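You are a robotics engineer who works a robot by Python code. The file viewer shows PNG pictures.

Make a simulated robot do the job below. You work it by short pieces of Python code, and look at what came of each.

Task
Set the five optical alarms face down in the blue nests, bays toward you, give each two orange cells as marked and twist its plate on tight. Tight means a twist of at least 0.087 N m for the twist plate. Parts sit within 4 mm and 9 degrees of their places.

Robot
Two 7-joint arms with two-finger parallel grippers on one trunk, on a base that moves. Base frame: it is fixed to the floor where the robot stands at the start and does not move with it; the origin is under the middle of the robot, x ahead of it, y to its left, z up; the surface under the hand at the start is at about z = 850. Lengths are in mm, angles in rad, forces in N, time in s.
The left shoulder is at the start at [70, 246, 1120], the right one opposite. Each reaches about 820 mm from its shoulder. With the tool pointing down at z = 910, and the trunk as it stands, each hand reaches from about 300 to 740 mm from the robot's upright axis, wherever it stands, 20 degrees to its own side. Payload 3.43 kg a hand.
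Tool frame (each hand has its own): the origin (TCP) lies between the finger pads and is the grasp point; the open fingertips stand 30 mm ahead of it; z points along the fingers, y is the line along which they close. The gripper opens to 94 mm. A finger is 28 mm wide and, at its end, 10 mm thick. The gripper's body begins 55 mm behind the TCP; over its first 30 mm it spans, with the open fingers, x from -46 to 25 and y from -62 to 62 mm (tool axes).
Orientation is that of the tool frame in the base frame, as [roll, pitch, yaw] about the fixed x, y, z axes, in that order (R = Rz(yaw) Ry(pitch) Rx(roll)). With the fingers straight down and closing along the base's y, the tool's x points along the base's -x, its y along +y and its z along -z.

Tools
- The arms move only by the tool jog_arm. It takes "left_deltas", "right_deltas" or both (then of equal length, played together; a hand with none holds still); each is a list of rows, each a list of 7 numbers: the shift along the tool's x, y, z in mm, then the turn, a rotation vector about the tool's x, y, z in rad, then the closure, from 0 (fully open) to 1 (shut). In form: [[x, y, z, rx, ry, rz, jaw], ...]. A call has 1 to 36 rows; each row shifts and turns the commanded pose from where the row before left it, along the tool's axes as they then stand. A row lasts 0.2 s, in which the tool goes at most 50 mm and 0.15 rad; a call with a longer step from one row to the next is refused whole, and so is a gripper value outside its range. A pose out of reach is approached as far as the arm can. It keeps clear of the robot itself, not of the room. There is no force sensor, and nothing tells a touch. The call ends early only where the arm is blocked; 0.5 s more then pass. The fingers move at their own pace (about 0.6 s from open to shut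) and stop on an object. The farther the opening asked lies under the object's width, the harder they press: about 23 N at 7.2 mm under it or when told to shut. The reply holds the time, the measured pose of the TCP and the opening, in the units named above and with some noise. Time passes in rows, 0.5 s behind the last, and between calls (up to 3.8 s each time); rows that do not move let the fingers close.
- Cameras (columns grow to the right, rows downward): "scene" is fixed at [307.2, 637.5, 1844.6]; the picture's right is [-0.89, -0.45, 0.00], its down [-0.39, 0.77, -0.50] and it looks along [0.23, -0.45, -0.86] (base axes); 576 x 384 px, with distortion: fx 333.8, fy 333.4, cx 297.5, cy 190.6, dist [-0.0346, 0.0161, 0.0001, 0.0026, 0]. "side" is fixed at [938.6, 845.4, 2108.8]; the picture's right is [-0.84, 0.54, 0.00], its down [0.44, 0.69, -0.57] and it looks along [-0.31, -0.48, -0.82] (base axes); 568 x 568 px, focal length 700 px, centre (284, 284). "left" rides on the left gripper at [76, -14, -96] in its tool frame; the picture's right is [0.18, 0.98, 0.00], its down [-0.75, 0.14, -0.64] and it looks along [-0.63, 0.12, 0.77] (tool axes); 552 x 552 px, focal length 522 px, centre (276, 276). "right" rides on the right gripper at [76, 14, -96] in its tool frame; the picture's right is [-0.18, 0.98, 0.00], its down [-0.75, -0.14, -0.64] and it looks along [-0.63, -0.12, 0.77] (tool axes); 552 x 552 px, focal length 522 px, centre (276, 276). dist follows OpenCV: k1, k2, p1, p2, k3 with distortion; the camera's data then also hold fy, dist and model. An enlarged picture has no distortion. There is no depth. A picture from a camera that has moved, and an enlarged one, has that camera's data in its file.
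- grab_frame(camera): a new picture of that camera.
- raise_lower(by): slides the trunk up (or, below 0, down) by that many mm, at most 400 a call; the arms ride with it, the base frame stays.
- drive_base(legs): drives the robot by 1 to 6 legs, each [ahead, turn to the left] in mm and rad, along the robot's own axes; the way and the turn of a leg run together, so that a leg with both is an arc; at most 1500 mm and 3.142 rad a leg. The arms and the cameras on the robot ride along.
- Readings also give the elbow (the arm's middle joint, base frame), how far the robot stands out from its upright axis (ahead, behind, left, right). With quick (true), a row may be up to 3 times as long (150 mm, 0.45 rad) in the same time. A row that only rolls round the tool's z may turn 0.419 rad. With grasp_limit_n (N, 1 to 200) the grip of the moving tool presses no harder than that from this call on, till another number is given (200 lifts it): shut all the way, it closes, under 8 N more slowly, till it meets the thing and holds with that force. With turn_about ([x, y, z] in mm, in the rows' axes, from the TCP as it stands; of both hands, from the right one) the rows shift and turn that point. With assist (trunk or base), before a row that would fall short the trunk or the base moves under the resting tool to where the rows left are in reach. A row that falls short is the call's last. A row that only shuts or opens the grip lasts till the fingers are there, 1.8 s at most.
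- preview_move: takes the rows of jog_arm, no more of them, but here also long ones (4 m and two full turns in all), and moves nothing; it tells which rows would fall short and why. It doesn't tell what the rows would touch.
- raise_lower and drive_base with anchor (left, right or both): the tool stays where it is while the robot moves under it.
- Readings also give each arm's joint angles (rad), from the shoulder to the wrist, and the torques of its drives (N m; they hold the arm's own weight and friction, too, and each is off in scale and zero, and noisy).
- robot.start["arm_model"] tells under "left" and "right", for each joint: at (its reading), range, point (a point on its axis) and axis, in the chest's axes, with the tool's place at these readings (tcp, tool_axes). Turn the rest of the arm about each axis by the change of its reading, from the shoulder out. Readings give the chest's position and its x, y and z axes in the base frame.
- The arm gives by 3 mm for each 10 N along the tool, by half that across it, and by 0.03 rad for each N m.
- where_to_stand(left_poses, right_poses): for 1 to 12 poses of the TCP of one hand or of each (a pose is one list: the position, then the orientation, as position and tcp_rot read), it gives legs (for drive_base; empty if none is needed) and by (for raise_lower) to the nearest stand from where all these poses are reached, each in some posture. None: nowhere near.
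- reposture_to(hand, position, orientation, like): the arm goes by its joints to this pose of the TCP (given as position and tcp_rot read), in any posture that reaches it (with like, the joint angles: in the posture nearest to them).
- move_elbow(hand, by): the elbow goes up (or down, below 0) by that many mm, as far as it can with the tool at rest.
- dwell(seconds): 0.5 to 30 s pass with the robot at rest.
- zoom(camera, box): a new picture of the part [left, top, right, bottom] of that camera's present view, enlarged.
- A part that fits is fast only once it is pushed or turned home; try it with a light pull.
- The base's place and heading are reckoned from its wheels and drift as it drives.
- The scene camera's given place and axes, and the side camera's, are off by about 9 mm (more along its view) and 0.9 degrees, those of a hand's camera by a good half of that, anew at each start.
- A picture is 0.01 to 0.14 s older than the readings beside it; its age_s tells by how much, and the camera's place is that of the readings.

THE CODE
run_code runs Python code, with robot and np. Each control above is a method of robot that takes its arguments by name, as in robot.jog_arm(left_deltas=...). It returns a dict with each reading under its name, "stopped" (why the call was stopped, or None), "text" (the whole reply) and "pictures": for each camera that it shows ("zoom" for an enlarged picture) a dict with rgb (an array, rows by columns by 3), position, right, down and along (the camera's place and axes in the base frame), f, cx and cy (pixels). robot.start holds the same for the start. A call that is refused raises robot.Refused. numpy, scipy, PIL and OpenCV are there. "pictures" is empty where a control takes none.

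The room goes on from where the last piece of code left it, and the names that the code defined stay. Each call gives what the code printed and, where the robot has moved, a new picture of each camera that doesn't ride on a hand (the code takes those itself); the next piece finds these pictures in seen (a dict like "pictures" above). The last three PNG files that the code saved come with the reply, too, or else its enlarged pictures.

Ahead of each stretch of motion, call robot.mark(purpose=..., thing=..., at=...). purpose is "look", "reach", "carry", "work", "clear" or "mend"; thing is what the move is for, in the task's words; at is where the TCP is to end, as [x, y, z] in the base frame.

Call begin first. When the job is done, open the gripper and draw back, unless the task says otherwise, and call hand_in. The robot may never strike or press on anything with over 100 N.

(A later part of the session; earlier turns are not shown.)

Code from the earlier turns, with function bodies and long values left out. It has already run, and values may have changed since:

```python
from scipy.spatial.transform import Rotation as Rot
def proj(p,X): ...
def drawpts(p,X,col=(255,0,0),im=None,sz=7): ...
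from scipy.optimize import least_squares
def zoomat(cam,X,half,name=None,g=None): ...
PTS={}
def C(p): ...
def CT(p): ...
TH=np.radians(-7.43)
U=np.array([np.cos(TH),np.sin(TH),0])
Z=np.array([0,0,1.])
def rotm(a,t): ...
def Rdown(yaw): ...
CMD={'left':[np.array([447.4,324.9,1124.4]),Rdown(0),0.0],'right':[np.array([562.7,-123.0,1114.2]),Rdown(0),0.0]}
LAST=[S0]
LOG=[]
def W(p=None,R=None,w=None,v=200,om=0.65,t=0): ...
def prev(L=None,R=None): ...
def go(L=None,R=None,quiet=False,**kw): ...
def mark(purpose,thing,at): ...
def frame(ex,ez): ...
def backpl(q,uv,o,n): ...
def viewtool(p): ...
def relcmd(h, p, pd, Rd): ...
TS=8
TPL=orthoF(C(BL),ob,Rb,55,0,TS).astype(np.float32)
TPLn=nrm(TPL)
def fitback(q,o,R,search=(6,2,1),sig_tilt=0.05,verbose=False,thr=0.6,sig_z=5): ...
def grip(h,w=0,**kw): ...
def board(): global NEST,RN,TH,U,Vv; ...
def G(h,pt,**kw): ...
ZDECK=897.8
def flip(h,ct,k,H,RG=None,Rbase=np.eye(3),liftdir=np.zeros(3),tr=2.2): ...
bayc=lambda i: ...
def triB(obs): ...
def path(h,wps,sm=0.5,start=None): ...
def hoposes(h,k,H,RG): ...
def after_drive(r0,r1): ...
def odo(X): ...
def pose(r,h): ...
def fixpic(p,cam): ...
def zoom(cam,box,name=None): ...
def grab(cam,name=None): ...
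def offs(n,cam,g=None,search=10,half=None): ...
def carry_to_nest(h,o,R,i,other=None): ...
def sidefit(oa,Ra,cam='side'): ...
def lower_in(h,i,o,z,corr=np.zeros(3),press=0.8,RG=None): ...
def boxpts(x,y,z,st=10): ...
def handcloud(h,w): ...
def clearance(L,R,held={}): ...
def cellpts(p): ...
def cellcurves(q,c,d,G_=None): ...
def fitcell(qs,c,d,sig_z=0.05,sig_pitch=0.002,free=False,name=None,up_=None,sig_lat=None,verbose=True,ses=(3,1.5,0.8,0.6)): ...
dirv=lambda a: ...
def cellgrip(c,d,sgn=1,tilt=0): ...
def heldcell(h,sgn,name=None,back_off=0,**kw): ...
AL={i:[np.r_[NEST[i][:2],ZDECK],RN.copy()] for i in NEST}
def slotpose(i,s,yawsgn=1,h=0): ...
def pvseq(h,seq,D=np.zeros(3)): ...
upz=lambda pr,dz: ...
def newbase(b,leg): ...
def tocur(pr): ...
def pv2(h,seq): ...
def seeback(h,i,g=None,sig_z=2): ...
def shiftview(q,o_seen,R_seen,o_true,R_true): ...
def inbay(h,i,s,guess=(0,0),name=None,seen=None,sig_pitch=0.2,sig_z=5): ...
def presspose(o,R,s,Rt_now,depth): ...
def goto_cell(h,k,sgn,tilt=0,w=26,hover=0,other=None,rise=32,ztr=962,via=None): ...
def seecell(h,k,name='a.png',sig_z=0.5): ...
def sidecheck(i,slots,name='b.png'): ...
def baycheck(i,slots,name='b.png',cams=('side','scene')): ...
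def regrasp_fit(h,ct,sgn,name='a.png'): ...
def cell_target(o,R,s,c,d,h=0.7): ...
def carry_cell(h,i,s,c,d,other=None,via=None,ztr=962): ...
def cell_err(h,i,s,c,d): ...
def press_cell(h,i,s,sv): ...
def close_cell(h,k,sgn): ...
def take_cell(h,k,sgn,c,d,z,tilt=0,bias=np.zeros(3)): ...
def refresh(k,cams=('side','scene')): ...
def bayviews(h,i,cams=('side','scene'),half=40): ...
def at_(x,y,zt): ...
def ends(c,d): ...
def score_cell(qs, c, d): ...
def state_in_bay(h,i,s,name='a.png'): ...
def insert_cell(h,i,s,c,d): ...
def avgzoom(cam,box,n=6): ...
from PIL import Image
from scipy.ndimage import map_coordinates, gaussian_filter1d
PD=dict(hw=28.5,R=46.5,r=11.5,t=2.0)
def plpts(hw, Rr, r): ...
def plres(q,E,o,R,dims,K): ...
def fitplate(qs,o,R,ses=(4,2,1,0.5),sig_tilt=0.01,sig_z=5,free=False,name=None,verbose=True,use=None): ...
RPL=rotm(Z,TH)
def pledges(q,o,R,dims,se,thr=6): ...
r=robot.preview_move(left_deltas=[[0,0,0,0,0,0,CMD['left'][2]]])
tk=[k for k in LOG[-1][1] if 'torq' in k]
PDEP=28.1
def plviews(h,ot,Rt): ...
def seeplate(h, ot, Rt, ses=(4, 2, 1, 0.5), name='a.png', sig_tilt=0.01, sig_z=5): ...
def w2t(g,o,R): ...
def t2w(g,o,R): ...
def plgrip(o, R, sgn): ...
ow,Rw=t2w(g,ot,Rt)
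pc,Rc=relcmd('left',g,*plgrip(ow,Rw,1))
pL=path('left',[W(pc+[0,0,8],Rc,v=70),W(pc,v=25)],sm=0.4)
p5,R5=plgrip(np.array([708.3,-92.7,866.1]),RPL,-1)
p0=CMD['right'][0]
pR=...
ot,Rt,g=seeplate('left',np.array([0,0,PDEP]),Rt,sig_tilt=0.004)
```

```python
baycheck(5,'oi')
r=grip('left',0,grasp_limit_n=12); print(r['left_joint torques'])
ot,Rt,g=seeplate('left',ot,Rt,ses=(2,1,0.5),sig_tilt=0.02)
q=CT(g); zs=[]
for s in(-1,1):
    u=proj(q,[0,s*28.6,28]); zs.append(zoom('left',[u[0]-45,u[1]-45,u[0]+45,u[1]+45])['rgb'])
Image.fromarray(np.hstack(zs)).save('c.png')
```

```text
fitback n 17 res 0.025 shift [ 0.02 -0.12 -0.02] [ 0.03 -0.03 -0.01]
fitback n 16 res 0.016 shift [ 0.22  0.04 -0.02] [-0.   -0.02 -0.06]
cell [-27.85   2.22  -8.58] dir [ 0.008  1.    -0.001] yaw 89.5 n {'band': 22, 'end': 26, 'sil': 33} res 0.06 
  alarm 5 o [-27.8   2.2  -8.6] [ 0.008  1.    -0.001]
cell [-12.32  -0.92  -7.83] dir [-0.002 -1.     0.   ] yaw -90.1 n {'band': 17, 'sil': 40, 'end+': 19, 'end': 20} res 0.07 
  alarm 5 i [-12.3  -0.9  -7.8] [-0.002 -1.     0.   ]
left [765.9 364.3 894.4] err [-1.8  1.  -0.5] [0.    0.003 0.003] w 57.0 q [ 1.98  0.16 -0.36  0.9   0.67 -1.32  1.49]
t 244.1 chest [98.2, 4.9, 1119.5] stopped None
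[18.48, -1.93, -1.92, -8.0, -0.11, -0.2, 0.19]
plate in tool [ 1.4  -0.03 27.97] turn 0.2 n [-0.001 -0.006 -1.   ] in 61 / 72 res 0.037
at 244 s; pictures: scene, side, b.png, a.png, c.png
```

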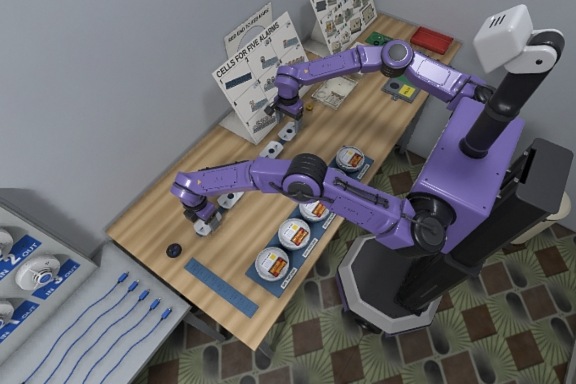

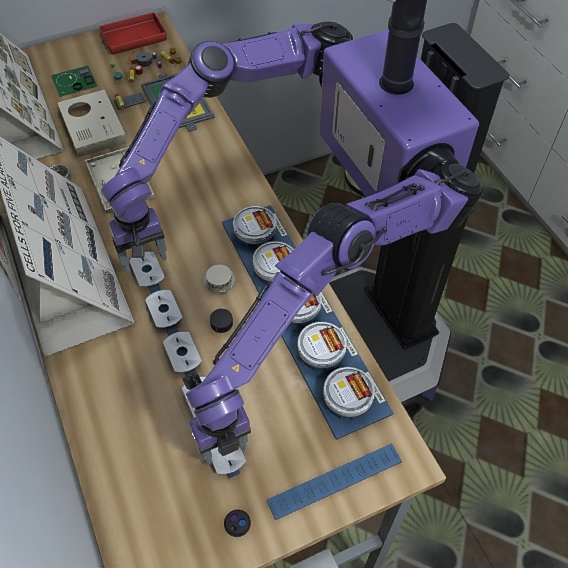

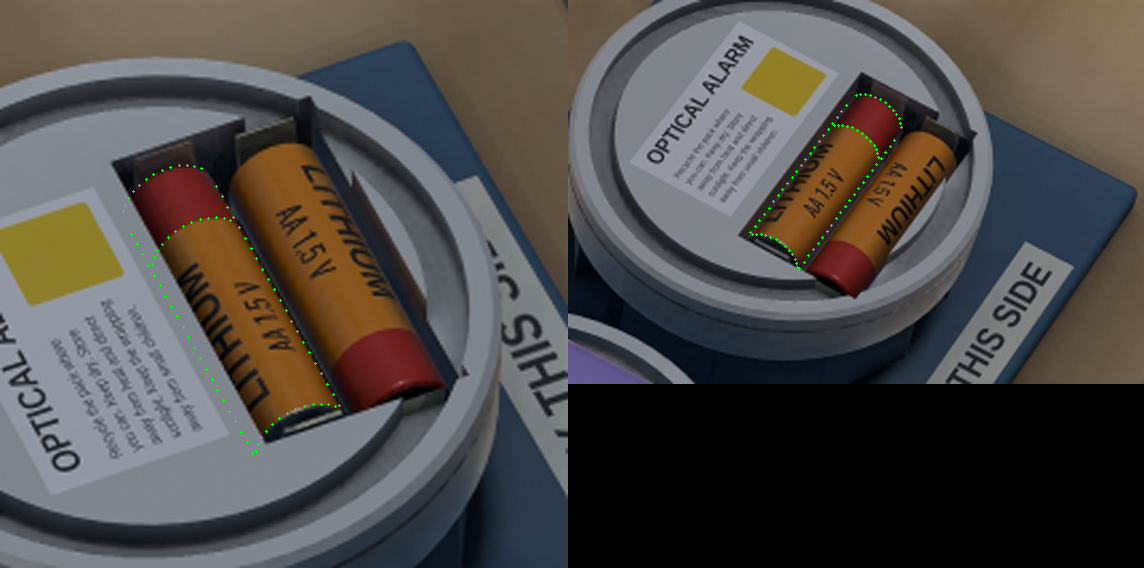

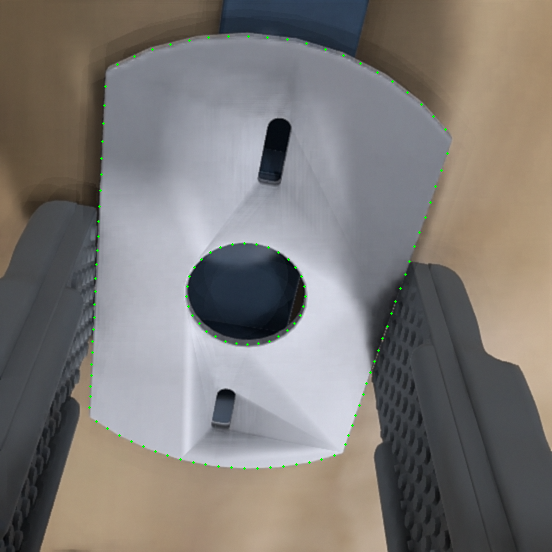

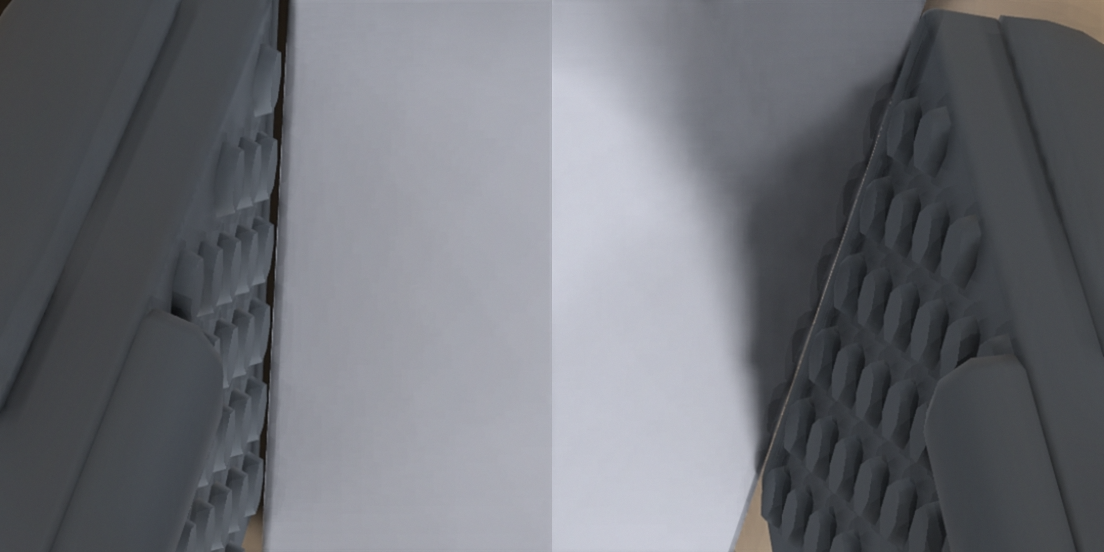

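```python
REF={}
def mkref(i,cams=('side','scene')):
    for cam in cams:
        try:
            z=zoomat(cam,AL[i][0],55); r=fitback(C(z),*AL[i],sig_tilt=0.001,sig_z=0.2,verbose=True)
            if r is not None: REF[i,cam]=(z,r[0],r[1])
        except Exception as e: print(i,cam,e)
for i in(1,2,5): mkref(i)
for i in range(1,6): print(i,np.round(AL[i][0]-np.r_[NEST[i][:2],ZDECK],1),round(np.degrees(np.arctan2(AL[i][1][1,0],AL[i][1][0,0])-TH),1))
PT=2.0 # plate top above deck when flat
def pltarget(o,R,ang,ot,Rt,sgn=1,h=0):
    # tool pose putting the held plate (ot,Rt in tool) on the alarm (o,R), turned by ang (deg, anticlockwise)
    Rp=rotm(Z,np.arctan2(R[1,0],R[0,0])+np.radians(ang)); yaw_t=np.arctan2(Rt[1,0],Rt[0,0])
    Rg=Rp@Rt.T; ez=-R[:,2]; ex=Rg[:,0]-ez*(Rg[:,0]@ez); Rg=frame(ex/np.linalg.norm(ex),ez)
    return o+R[:,2]*(PT+h)-Rg@ot,Rg
HELD={'left':(ot,Rt)}
o1,R1=AL[1]; pd,Rd=pltarget(o1,R1,38,ot,Rt); p0,R0,_=CMD['left']
print(np.round(pd,1),np.degrees(np.arctan2(-Rd[1,0],-Rd[0,0])))
pL=path('left',[W(p0+[0,0,24],v=70),W(p0+[0,0,66]-U*40,v=180),W(pd+[0,0,38],Rd,v=230,om=0.7),W(pd+[0,0,14],v=80)],sm=0.4)
prev(pL,None); pvseq('left',[(pd+[0,0,30],Rd),(pd,Rd)]+[pltarget(o1,R1,a,ot,Rt) for a in(0,-45,-90,-135,-180)])
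```

```text
fitback n 17 res 0.021 shift [0.   0.01 0.03] [-0.01 -0.02  0.  ]
fitback n 17 res 0.014 shift [0.23 0.09 0.01] [-0.01 -0.   -0.08]
fitback n 17 res 0.024 shift [0.01 0.01 0.01] [ 0.   -0.03  0.01]
fitback n 16 res 0.013 shift [0.14 0.08 0.03] [-0.02 -0.   -0.13]
fitback n 17 res 0.024 shift [-0.   -0.   -0.01] [ 0.02 -0.03  0.  ]
fitback n 16 res 0.02 shift [ 0.28  0.05 -0.03] [ 0.   -0.01 -0.06]
1 [-0.5 -0.2  0. ] 0.4
2 [ 0.5 -0.1  0. ] -1.5
3 [-0.5 -0.1 -0. ] 0.1
4 [ 0.5 -0.4  0. ] 0.3
5 [0.2 0.2 0. ] -0.3
[509.  397.6 927.8] 121.16675731567959
rows 12 every row is in reach
every row is in reach
at 244 s; pictures: scene, side, 1119_zoom.png, 1121_zoom.png, 1123_zoom.png
```

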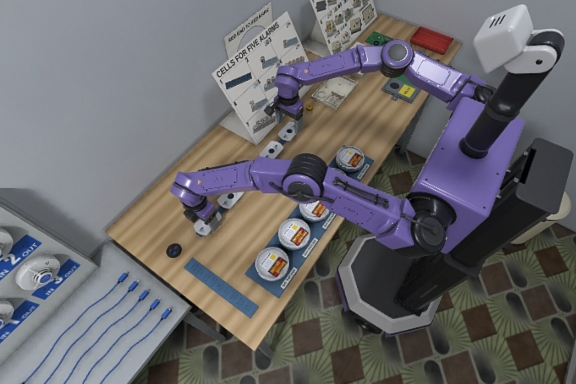

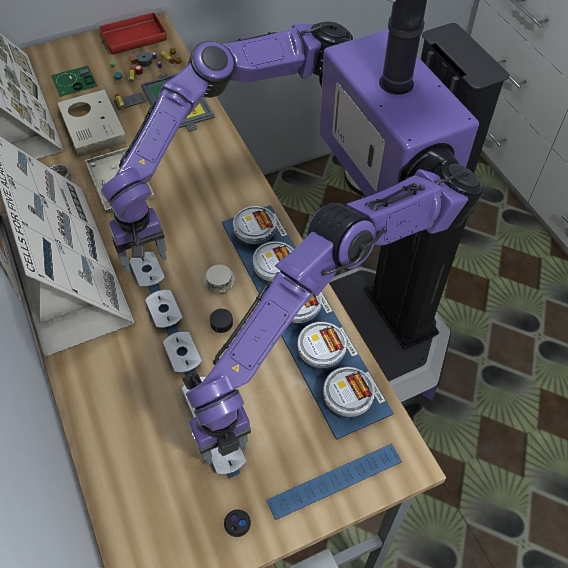

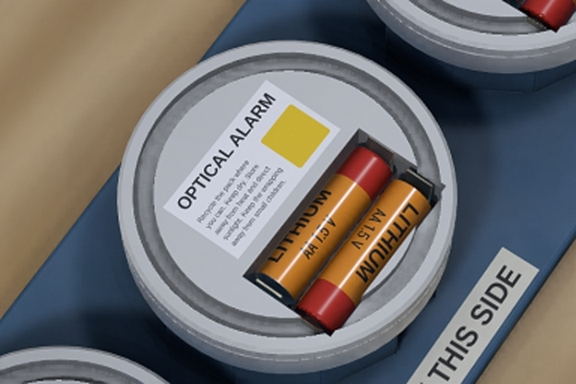

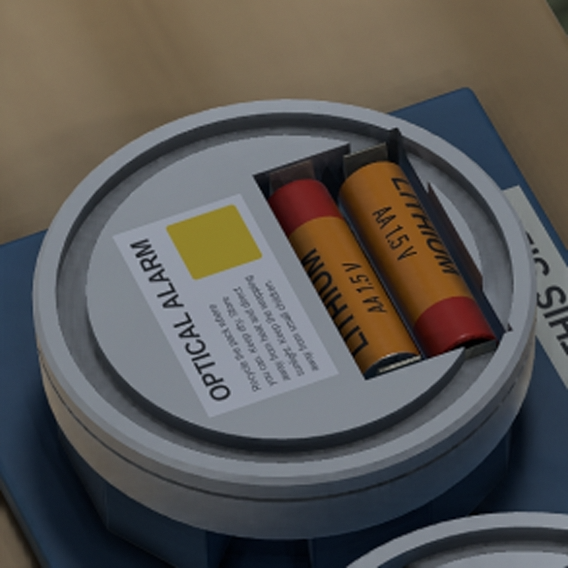

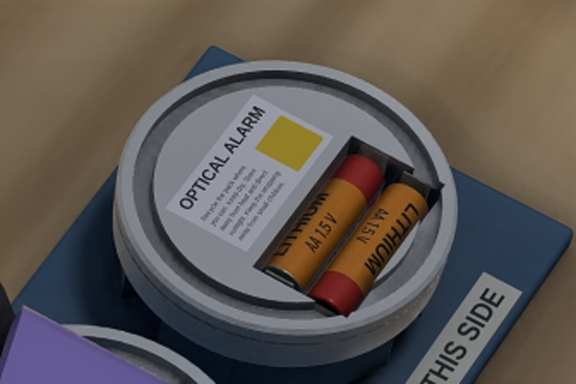

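```python
mark('carry','twist plate',pd)
r=G('left',pL); print(r['left_joint torques'])
ot2,Rt2,g=seeplate('left',ot,Rt,ses=(1.5,1,0.5),sig_tilt=0.02,name=None)
zoom('left',[40,0,520,480],'a.png')
def both_fixed(X,half,name):
    im=np.zeros((568,568+576,3),np.uint8); z1=zoomat('side',X,half); z2=zoomat('scene',X,half*0.9); im[:,:568]=z1['rgb']; im[:384,568:]=z2['rgb']; Image.fromarray(im).save(name); return z1,z2
both_fixed(AL[1][0]+[0,0,5],62,'b.png'); both_fixed(PTS['pl1'],55,'c.png');
```

```text
left [507.  397.8 939.8] err [-2.   0.2 -2. ] [0.001 0.001 0.003] w 57.0 q [ 2.67 -0.08 -0.65  2.15  0.75 -0.83  1.45]
t 246.9 chest [97.0, 5.0, 1118.8] stopped None
[9.69, -2.62, -2.35, -5.46, 0.01, -0.05, 0.1]
plate in tool [ 1.45 -0.05 27.97] turn 0.17 n [-0.001 -0.008 -1.   ] in 67 / 72 res 0.025
at 247 s; pictures: scene, side, a.png, b.png, c.png
```

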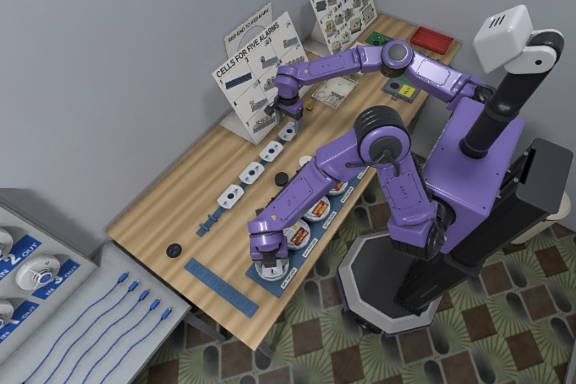

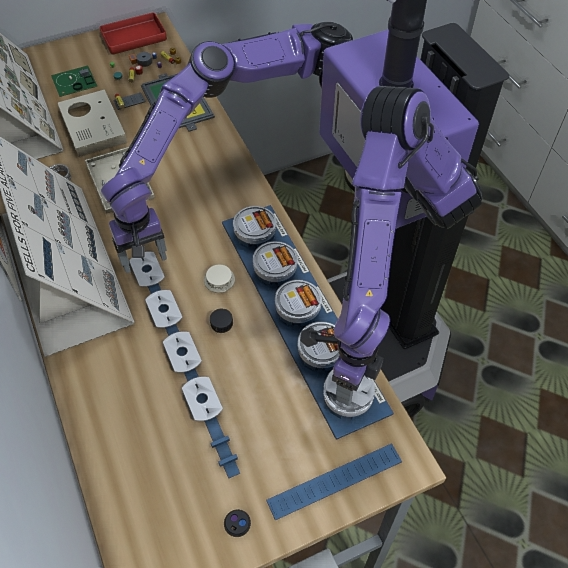

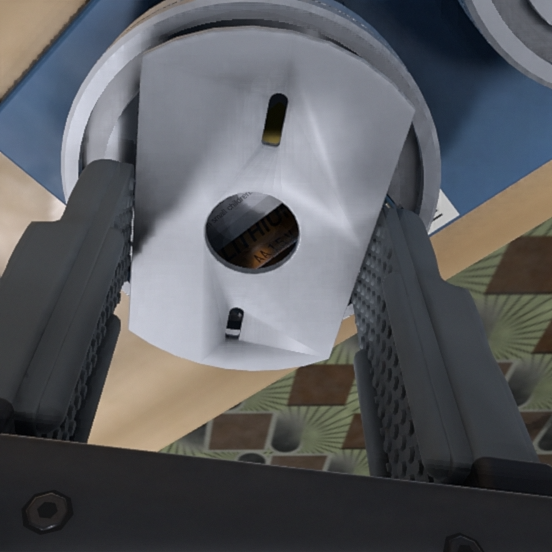

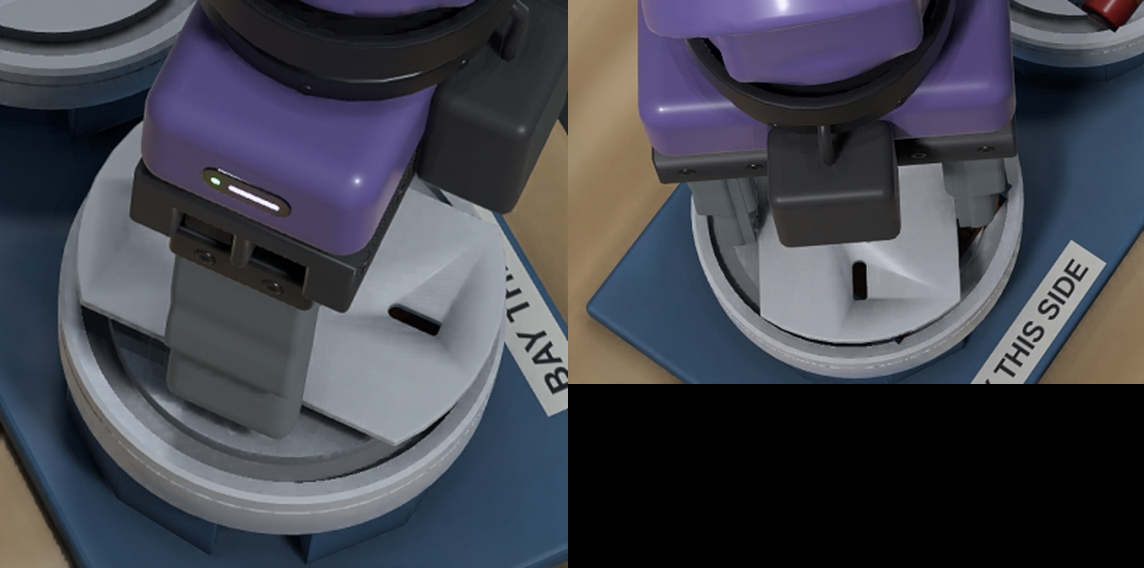

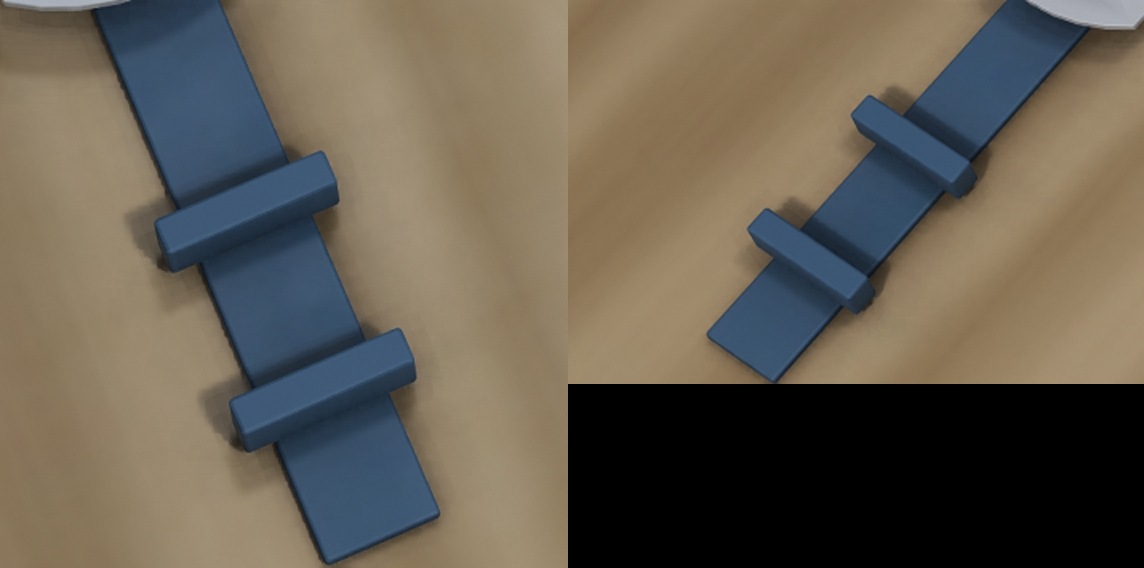

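```python
def pl_on_alarm(i,g,ot,Rt,name='b.png',ses=(3,1.5,0.8,0.5),cams=('side','scene')):
    ow,Rw=t2w(g,ot,Rt); o,R=AL[i]; qs=[]
    for cam in cams:
        z=zoomat(cam,ow,54); _,oa,Ra=REF[i,cam]; qs.append(shiftview(C(z),oa,Ra,np.zeros(3),np.eye(3)))
    print('by kinematics',np.round((ow-o)@R,2))
    return fitplate(qs,(ow-o)@R,R.T@Rw,ses=ses,sig_tilt=0.005,name=name)
op,Rp=pl_on_alarm(1,g,ot2,Rt2)
z=zoom('left',[70,0,470,400]); q=C(z); o,R=AL[1]; im=None
for rr,col in((47.7,(255,0,0)),(44.3,(0,255,0)),(38.3,(0,255,255))):
    a=np.linspace(0,2*np.pi,120); im=drawpts(q,o+np.c_[rr*np.cos(a),rr*np.sin(a),0*a]@R.T,col,im,sz=2)
Image.fromarray(im).save('a.png')
ow,Rw=t2w(g,ot2,Rt2)
zs=[zoomat('side',ow+Rw@[28,36,-4],16),zoomat('side',ow+Rw@[28,-36,-4],16)]
z3=zoomat('scene',ow+Rw@[0,44,-4],26); im=np.zeros((568,568*2+576,3),np.uint8); im[:,:568]=zs[0]['rgb']; im[:,568:1136]=zs[1]['rgb']; im[:384,1136:]=z3['rgb']
Image.fromarray((255*(im/255.)**0.6).astype(np.uint8)).save('c.png')
```

```text
by kinematics [-0.17  0.31 14.09]
plate [-0.94  0.22 14.47] yaw 38.04 n [-0.002  0.001  1.   ] pts 46 in 39 res 0.058
at 247 s; pictures: b.png, a.png, c.png
```

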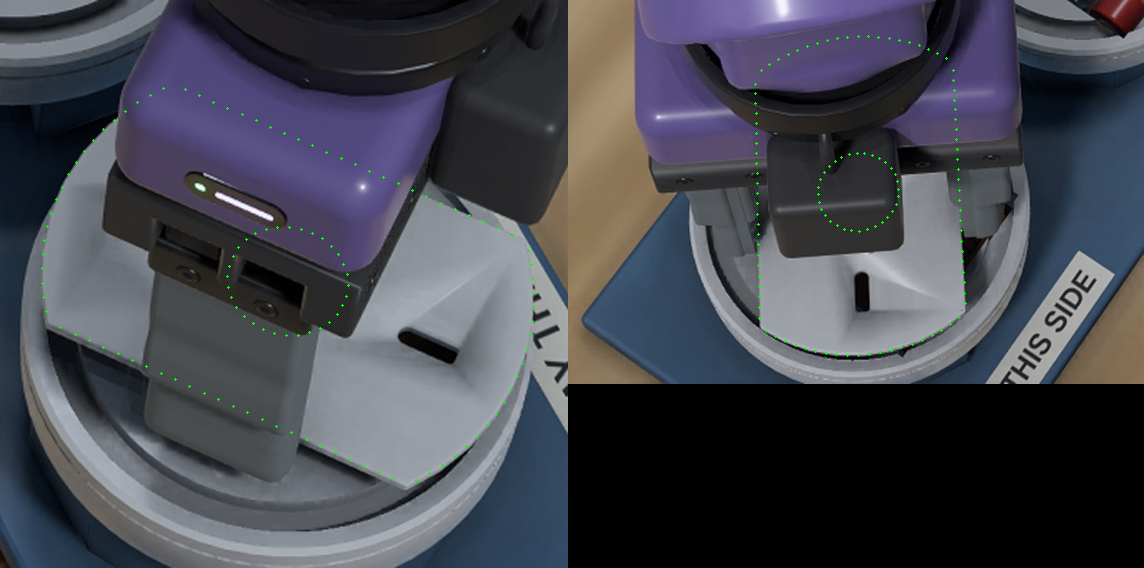

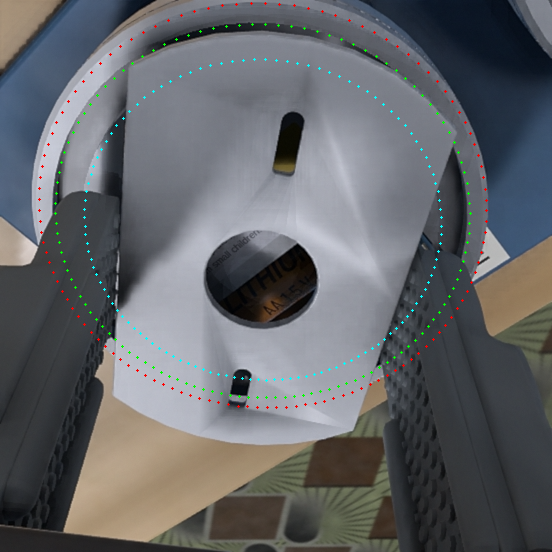

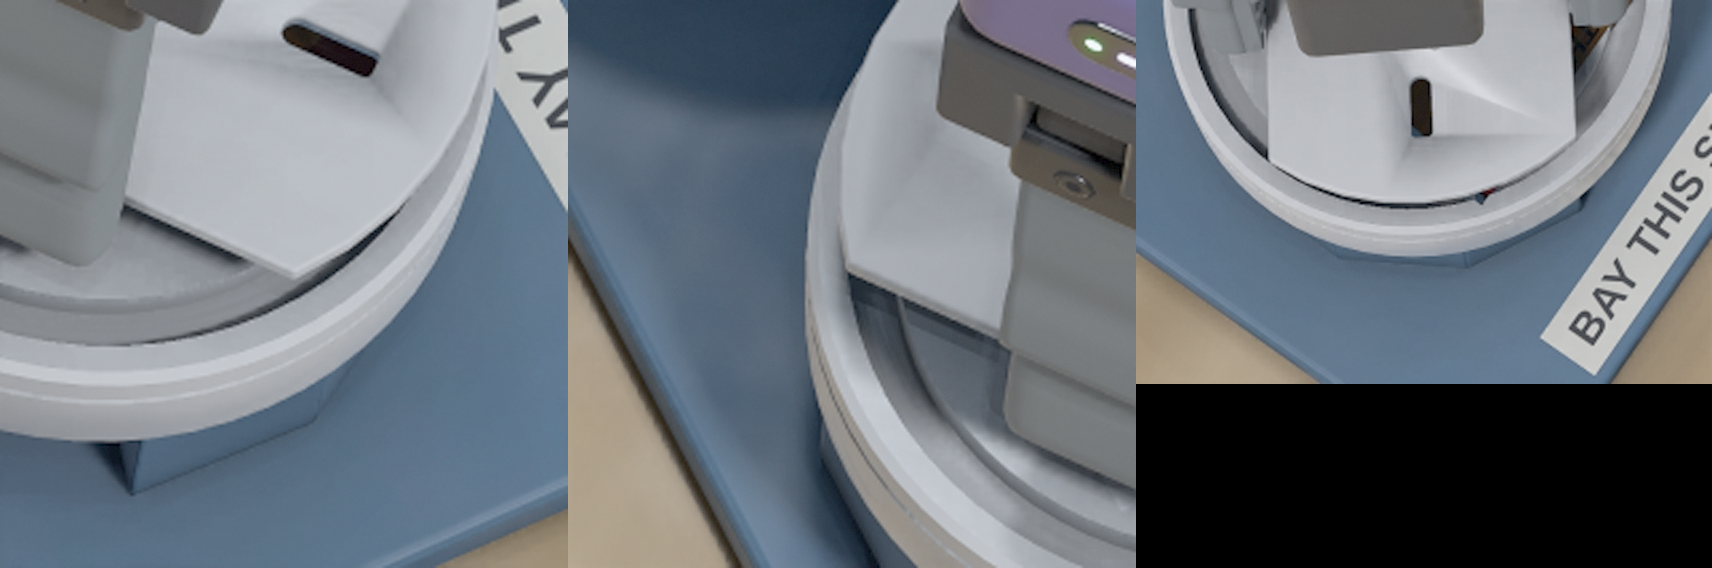

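```python
o,R=AL[1]; p0,R0,_=CMD['left']
pc=p0+R@(np.array([0,0,PT-1.0])-op)
r=G('left',path('left',[W(np.r_[pc[:2],pc[2]+8],v=30),W(pc,v=18)],sm=0.3)); print(r['left_joint torques'])
ot3,Rt3,g=seeplate('left',ot2,Rt2,ses=(1.5,1,0.5),sig_tilt=0.02,name=None)
op,Rp=pl_on_alarm(1,g,ot3,Rt3)
zoom('left',[70,0,470,400],'a.png');
```

```text
left [507.6 397.3 928.6] err [-2.3  0.1  0.3] [ 0.001 -0.002  0.003] w 57.0 q [ 2.64 -0.06 -0.63  2.15  0.75 -0.79  1.43]
t 248.2 chest [96.6, 4.5, 1118.9] stopped None
[9.67, -2.36, -2.93, -4.86, -0.22, -0.01, 0.13]
plate in tool [ 1.53 -0.06 27.91] turn 0.17 n [ 0.    -0.007 -1.   ] in 62 / 69 res 0.028
by kinematics [-0.56  0.7   2.28]
plate [0.31 0.67 7.48] yaw 39.32 n [0.004 0.007 1.   ] pts 44 in 25 res 0.163
at 248 s; pictures: scene, side, b.png, a.png
```

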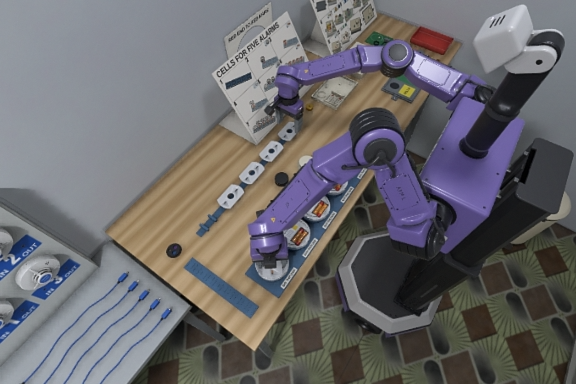

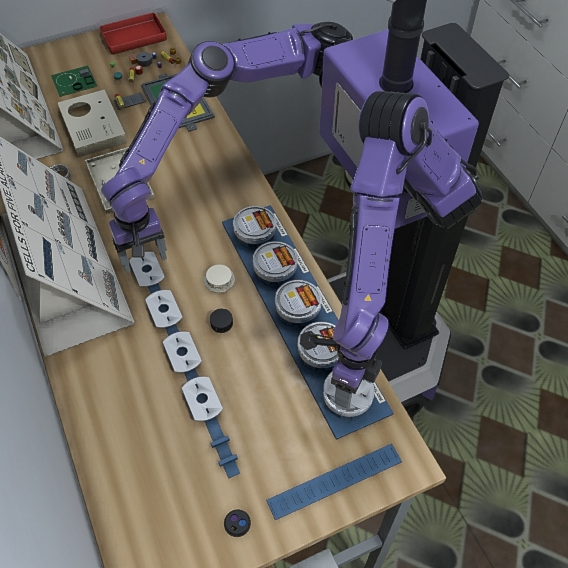

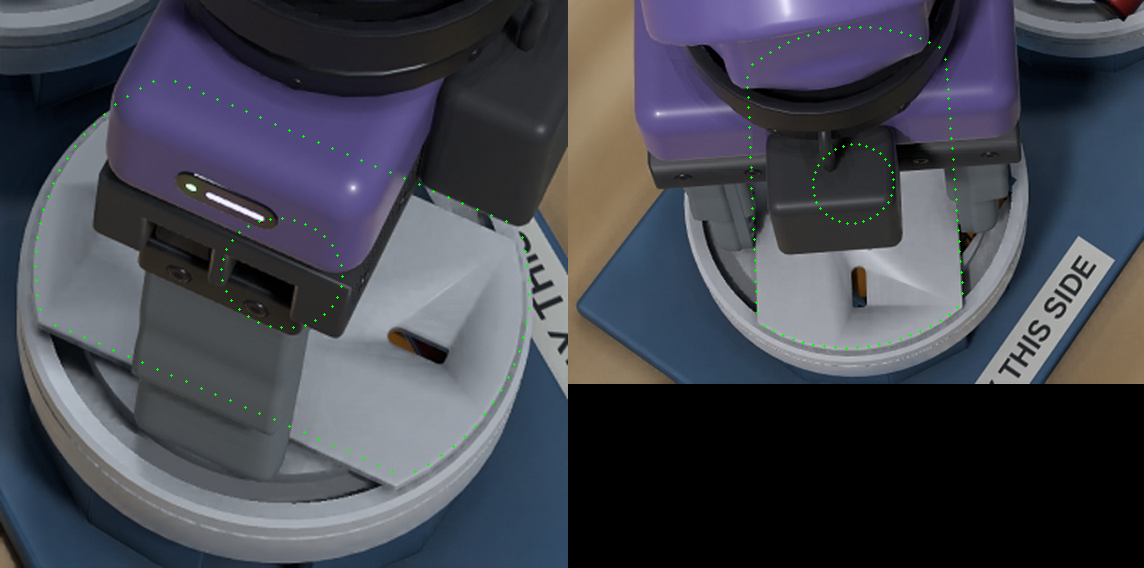

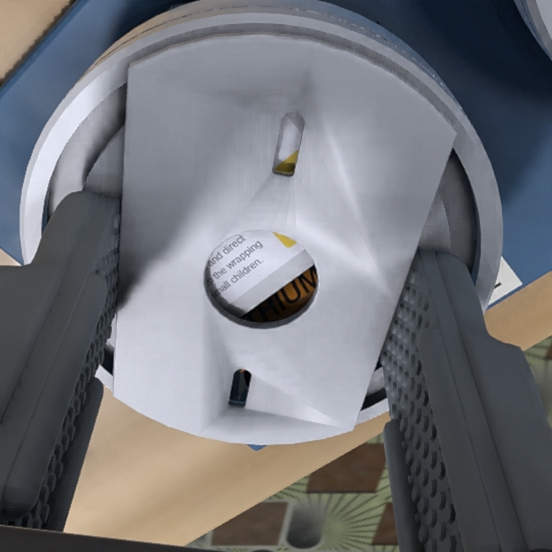

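```python
print(TS,TPL.shape,TPLn.shape)
from scipy.ndimage import gaussian_filter
TG=gaussian_filter(TPL.astype(float).mean(-1) if TPL.ndim==3 else TPL.astype(float),0.6)
def tplat(X,T=None): return map_coordinates(TG if T is None else T,[(55-X[:,0])*TS,(55-X[:,1])*TS],order=1)
def throughplate(q,X,op,Rp):
    # where rays to X cross the plate's top / bottom, in plate axes
    out=[]
    for dz in(0.3,-2.0):
        P=(backpl(q,proj(q,X),op+Rp[:,2]*dz,Rp[:,2])-op)@Rp; out.append(P)
    return out
def rimedges(q,o,R,op,Rp,w,se):
    out=[]; im=q['rgb'].astype(float).mean(-1); H,Wd=im.shape; s=np.arange(-se-.6,se+.6,0.05); k=q['f']/np.linalg.norm(o-q['position'])
    for rr,sg in((44.3,1),(38.3,-1)):
        for a in np.radians(np.arange(0,360,3.)):
            n=np.array([np.cos(a),np.sin(a),0]); p=rr*n
            if p[0]<-22 and abs(p[1])<32: continue
            X=(p+s[:,None]*n)@R.T+o; A,B=throughplate(q,X[[0,-1]],op,Rp)
            if any((abs(P[0])<PD['hw']+.3 and np.hypot(P[0],P[1])<PD['R']+.3) for P in np.r_[A,B]): continue
            if X[:,0].min()<13: continue   # fingers (tool frame)
            uv=proj(q,X)
            if uv.min()<1 or uv.max()>Wd-1: continue
            v=map_coordinates(im,[uv[:,1]-.5,uv[:,0]-.5],order=1); gr=sg*gaussian_filter1d(v,max(2,0.7/k/0.05),order=1); i=np.argmax(np.where(np.abs(s)<=se,gr,-1e9))
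            if sg*(v[min(i+8,len(s)-1)]-v[max(i-8,0)])<10 or gr[i]<gr[i-1] or gr[i]<gr[i+1]: continue
            out.append((rr,proj(q,o+R@(p+s[i]*n))))
    return out
def seealarm(h,i,g,op,Rp,guess=None,name='a.png',yaws=np.arange(-10,10.1,2),verbose=True):
    # alarm back in the tool frame, through the plate's hole and by the rim
    o0,R0=guess or w2t(g,*AL[i]); qg=CT(g); u=proj(qg,op); zh=zoom(h,[u[0]-50,u[1]-50,u[0]+50,u[1]+50]); qh=CT(zh)
    zr=[]
    for sy in(-1,1):
        u=proj(qg,o0+[26,sy*35,0]); x0=np.clip(u[0]-75,0,402); y0=np.clip(u[1]-75,0,402); zr.append(CT(zoom(h,[x0,y0,x0+150,y0+150])))
    I=qh['rgb'].astype(float).mean(-1); k=qh['f']/np.linalg.norm(o0-qh['position'])
    un=lambda x:(o0+R0@x[:3],R0@Rot.from_rotvec(x[3:]).as_matrix())
    gx=np.arange(-30,30,1/6.); GX=np.stack(np.meshgrid(gx[gx>-4.2],gx,indexing='ij'),-1).reshape(-1,2); GX=np.c_[GX,np.zeros(len(GX))]
    def mask(x,m):
        o,R=un(x); A,B=throughplate(qh,GX@R.T+o,op,Rp); return GX[(np.hypot(A[:,0],A[:,1])<PD['r']-m)&(np.hypot(B[:,0],B[:,1])<PD['r']-m)]
    def hp(A,s1,s2): return gaussian_filter(A,s1)-gaussian_filter(A,s2)
    # coarse: correlation in the ortho picture for several yaws
    best=(-2,); T1=hp(TG,0.2*TS,1.0*TS).astype(np.float32); I1=hp(np.log(I+8),0.2*k,1.0*k)
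    for a in yaws:
        x=np.r_[0,0,0,0,0,np.radians(a)]; X=mask(x,1.6); o,R=un(x); uv=proj(qh,X@R.T+o); v=map_coordinates(I1,[uv[:,1]-.5,uv[:,0]-.5],order=1)
        X=X[::3]; v=v[::3]-v[::3].mean(); v/=np.linalg.norm(v)
        for dx in np.arange(-2.4,2.5,.3):
            for dy in np.arange(-2.4,2.5,.3):
                t=tplat(X-[dx,dy,0],T1); t=t-t.mean(); sc=v@t/(np.linalg.norm(t)+1e-9)
                if sc>best[0]: best=(sc,a,dx,dy)
    x=np.r_[rotm(Z,np.radians(best[1]))@[best[2],best[3],0],0,0,np.radians(best[1])]
    T2=hp(TG,0.1*TS,1.0*TS); I2=hp(np.log(I+8),0.13*k,1.0*k)
    for se in(1.2,0.6,0.4):
        X=mask(x,1.2); t=tplat(X,T2); t=(t-t.mean())/t.std(); Es=[rimedges(q,*un(x),op,Rp,0,se) for q in zr]
        def f1(x):
            o,R=un(x); uv=proj(qh,X@R.T+o); v=map_coordinates(I2,[uv[:,1]-.5,uv[:,0]-.5],order=1); return (v-v.mean())/v.std()-t
        def f2(x):
            o,R=un(x); e=[np.zeros(0)]
            for q,E in zip(zr,Es):
                if E: P=(backpl(q,np.array([b for a,b in E]),o,R[:,2])-o)@R; e.append(np.hypot(P[:,0],P[:,1])-[a for a,b in E])
            return np.concatenate(e)
        def ff(x): e=f2(x)/0.15; return np.r_[f1(x)*0.35,np.sign(e)*np.sqrt(np.log1p(e*e)),x[3:5]/0.004,x[2]/2]
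        x=least_squares(ff,x,x_scale=[1,1,1,.02,.02,.02],diff_step=None,jac=lambda x:np.stack([(ff(x+d)-ff(x-d))/(2*d.sum()) for d in np.diag([.02,.02,.05,5e-4,5e-4,1e-3])],1),max_nfev=25).x
    o,R=un(x); ncc=1-np.mean(f1(x)**2)/2; e=f2(x); rel=(op-o)@R; Rr=R.T@Rp; ang=np.degrees(np.arctan2(Rr[1,0],Rr[0,0]))
    ow,Rw=t2w(g,o,R); ay=np.degrees(np.arctan2(Rw[1,0],Rw[0,0])-TH)
    if verbose: print('coarse',np.round(best,2),'ncc',round(ncc,2),'rim',len(e),np.round(np.median(np.abs(e)),2) if len(e) else '','| plate on alarm',np.round(rel,2),'angle',round(ang,2),'tilt',np.round(Rr[:2,2],3),'| alarm yaw',round(ay,2),'at',np.round(ow-np.r_[NEST[i][:2],ZDECK],1))
    if name:
        ims=[qh['rgb']]
        for q in zr:
            im=None
            for rr in(47.7,44.3,38.3): a=np.radians(np.arange(0,360,3.)); im=drawpts(q,o+np.c_[rr*np.cos(a),rr*np.sin(a),0*a]@R.T,(0,255,0),im,sz=3)
            ims.append(im)
        Image.fromarray(np.hstack(ims)).save(name)
    return o,R,rel,ang,ay
import time; t0=time.time(); oa,Ra,rel,ang,ay=seealarm('left',1,g,ot3,Rt3); print(time.time()-t0)
```

```text
8 (880, 880, 3) (880, 880, 3)
coarse [ 0.65  0.   -0.3   0.3 ] ncc 0.72 rim 31 0.1 | plate on alarm [0.11 0.07 2.85] angle 38.85 tilt [ 0.009 -0.001] | alarm yaw -0.25 at [-1.   0.5 -0.5]
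7.443284034729004
at 248 s; pictures: a.png
```

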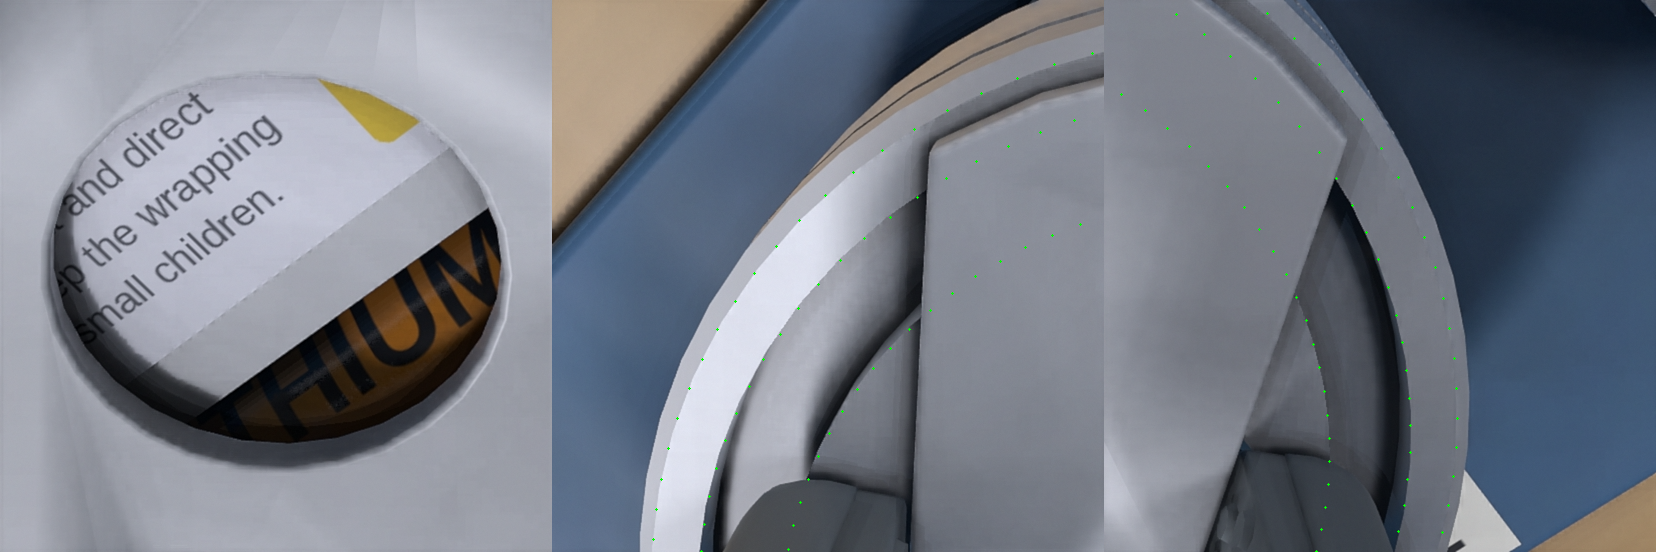

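```python
ST={'left':dict(ot=ot3,Rt=Rt3,oa=oa,Ra=Ra)}
def twistpath(h,deg,dz=0,om=0.6,shift=np.zeros(3),start=None):
    p0,R0,j=start or CMD[h]; c=p0+R0@ST[h]['ot']; n=max(1,int(np.ceil(abs(np.radians(deg))/om/0.2))); out=[]
    for k in range(1,n+1):
        f=k/n; Q=rotm(Z,-np.radians(deg)*f); out.append([c+Q@(p0-c)+(shift+[0,0,dz])*f,Q@R0,j])
    return out
def state(h,i,r,name='a.png',yaws=np.arange(-12,8.1,2)):
    s=ST[h]; ot,Rt,g=seeplate(h,s['ot'],s['Rt'],ses=(2,1,0.5),sig_tilt=0.02,name=None)
    oa,Ra,rel,ang,ay=seealarm(h,i,g,ot,Rt,name=name,yaws=yaws); s.update(ot=ot,Rt=Rt,oa=oa,Ra=Ra,rel=rel,ang=ang,ay=ay,g=g)
    print('torque7',r[h+'_joint torques'][6],'w',r[h+'_grip_width']); return s
mark('work','twist plate',CMD['left'][0])
r=G('left',twistpath('left',13,dz=0.6)); print(r['left_joint torques']); state('left',1,r);
```

```text
left [506.9 397.  928.1] err [-3.3 -0.4 -0.8] [ 0.002 -0.001  0.005] w 57.0 q [ 2.67 -0.02 -0.62  2.15  0.67 -0.77  1.26]
t 249.1 chest [96.7, 5.0, 1118.8] stopped None
[9.44, -3.11, -2.39, -5.84, -0.06, -0.11, 0.1]
plate in tool [ 1.52 -0.08 27.97] turn 0.18 n [ 0.    -0.009 -1.   ] in 65 / 74 res 0.045
coarse [ 0.72 -2.   -0.6   0.6 ] ncc 0.76 rim 29 0.06 | plate on alarm [0.08 0.09 2.62] angle 27.69 tilt [ 0.013 -0.001] | alarm yaw -1.98 at [-1.   0.7 -0.3]
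torque7 0.1 w 57.0
at 249 s; pictures: scene, side, a.png
```

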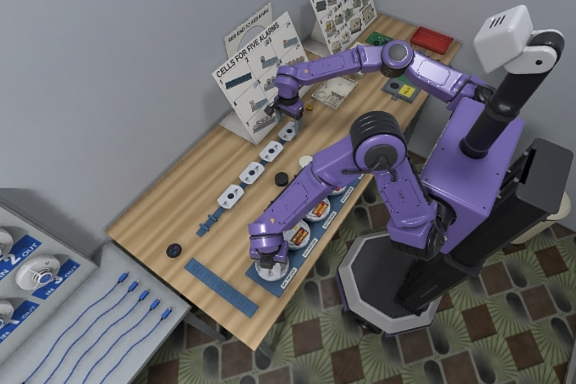

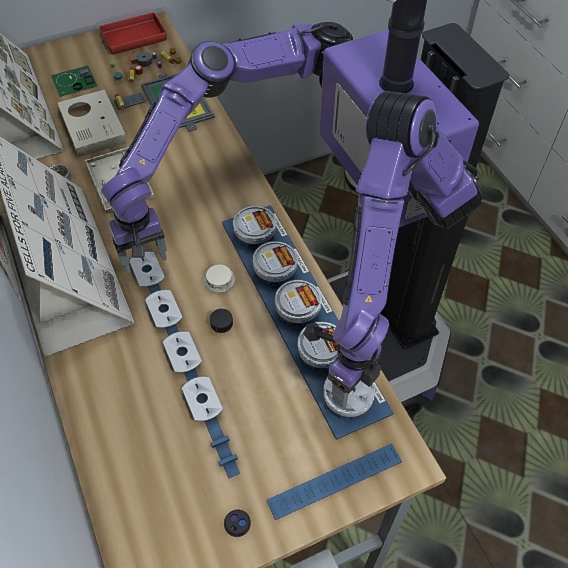

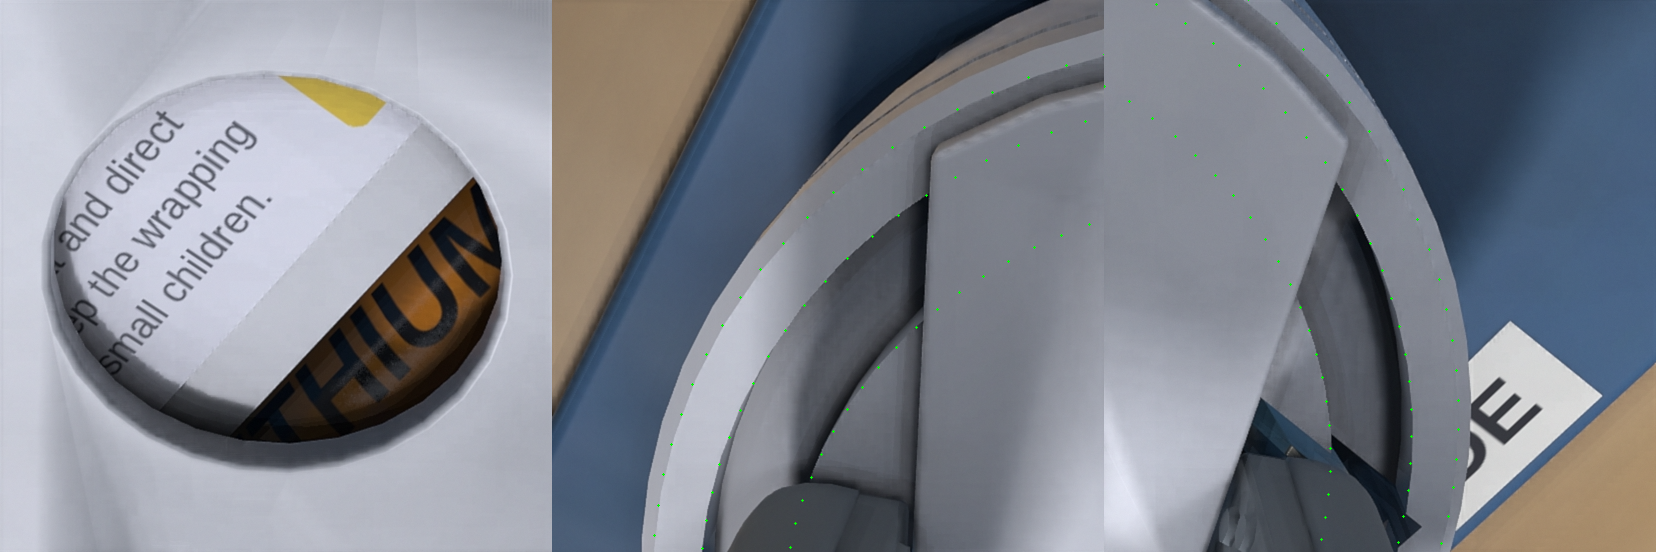

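```python
r=G('left',twistpath('left',13,dz=-0.3)); print(r['left_joint torques']); state('left',1,r);
```

```text
left [507.5 397.3 928.3] err [-3.  -0.2 -0.3] [ 0.003 -0.004  0.005] w 57.0 q [ 2.7   0.01 -0.6   2.15  0.59 -0.74  1.08]
t 249.9 chest [96.8, 5.0, 1118.8] stopped None
[10.11, -3.13, -1.59, -5.59, -0.06, -0.17, 0.1]
plate in tool [ 1.36 -0.03 28.11] turn 0.23 n [-0.001 -0.008 -1.   ] in 57 / 77 res 0.061
coarse [ 0.77 -4.    0.3  -1.5 ] ncc 0.77 rim 24 0.04 | plate on alarm [-0.03  0.14  2.45] angle 16.67 tilt [ 0.01  -0.003] | alarm yaw -4.07 at [-0.7 -1.6 -0.3]
torque7 0.1 w 57.0
at 250 s; pictures: scene, side, a.png
```

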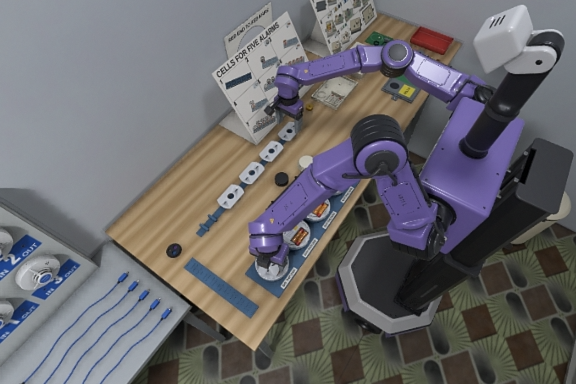

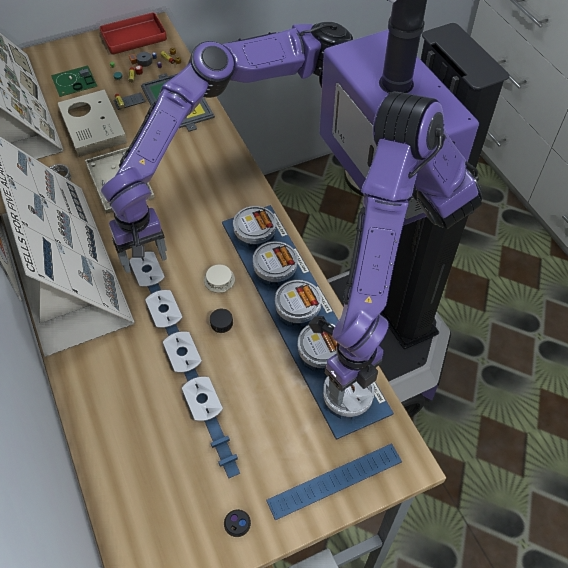

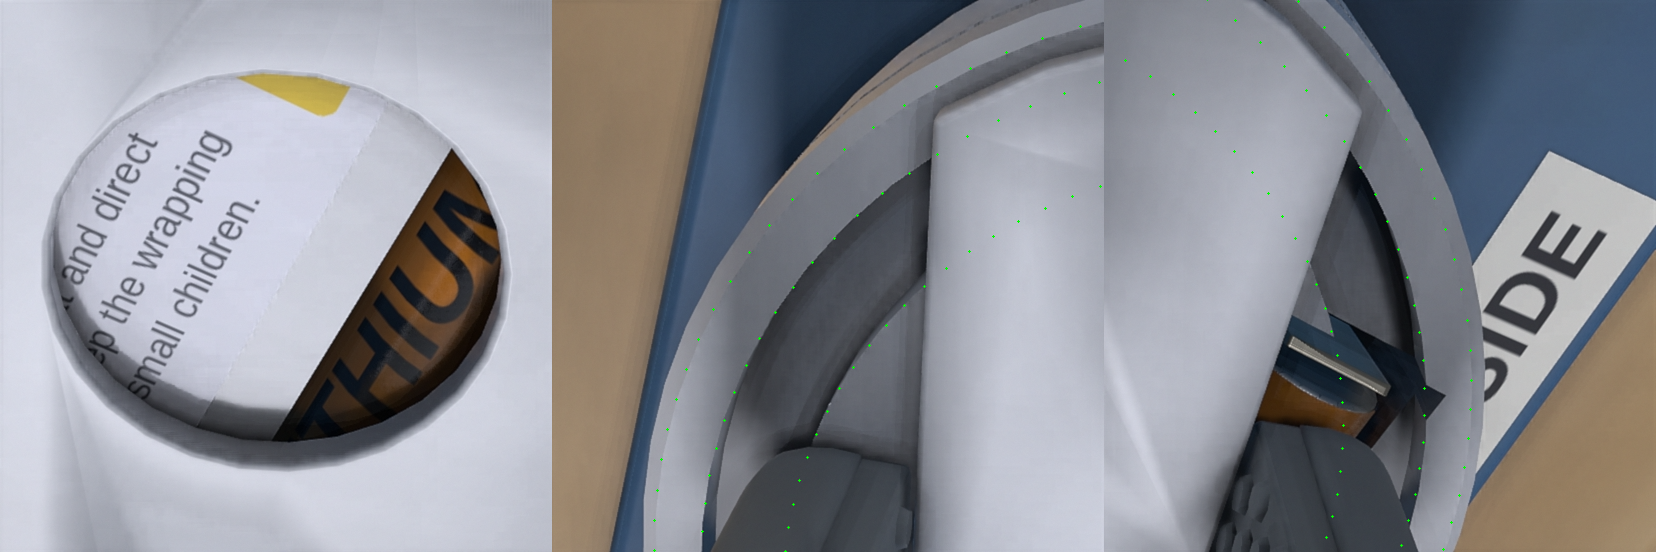

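```python
r=G('left',twistpath('left',12,dz=-0.3)); print(r['left_joint torques']); state('left',1,r);
```

```text
left [507.7 397.6 928.2] err [-3.1  0.1 -0.1] [-0.001 -0.002  0.008] w 57.0 q [ 2.72  0.05 -0.58  2.15  0.51 -0.73  0.93]
t 250.7 chest [96.6, 4.7, 1118.8] stopped None
[9.4, -3.38, -1.19, -5.36, -0.19, -0.14, 0.06]
plate in tool [ 1.07  0.14 28.37] turn 0.16 n [-0.001 -0.002 -1.   ] in 56 / 78 res 0.055
coarse [ 0.78 -6.   -0.   -0.9 ] ncc 0.8 rim 19 0.05 | plate on alarm [-0.24  0.32  2.22] angle 7.16 tilt [ 0.003 -0.   ] | alarm yaw -6.41 at [-0.7 -0.7 -0.4]
torque7 0.06 w 57.0
at 251 s; pictures: scene, side, a.png
```

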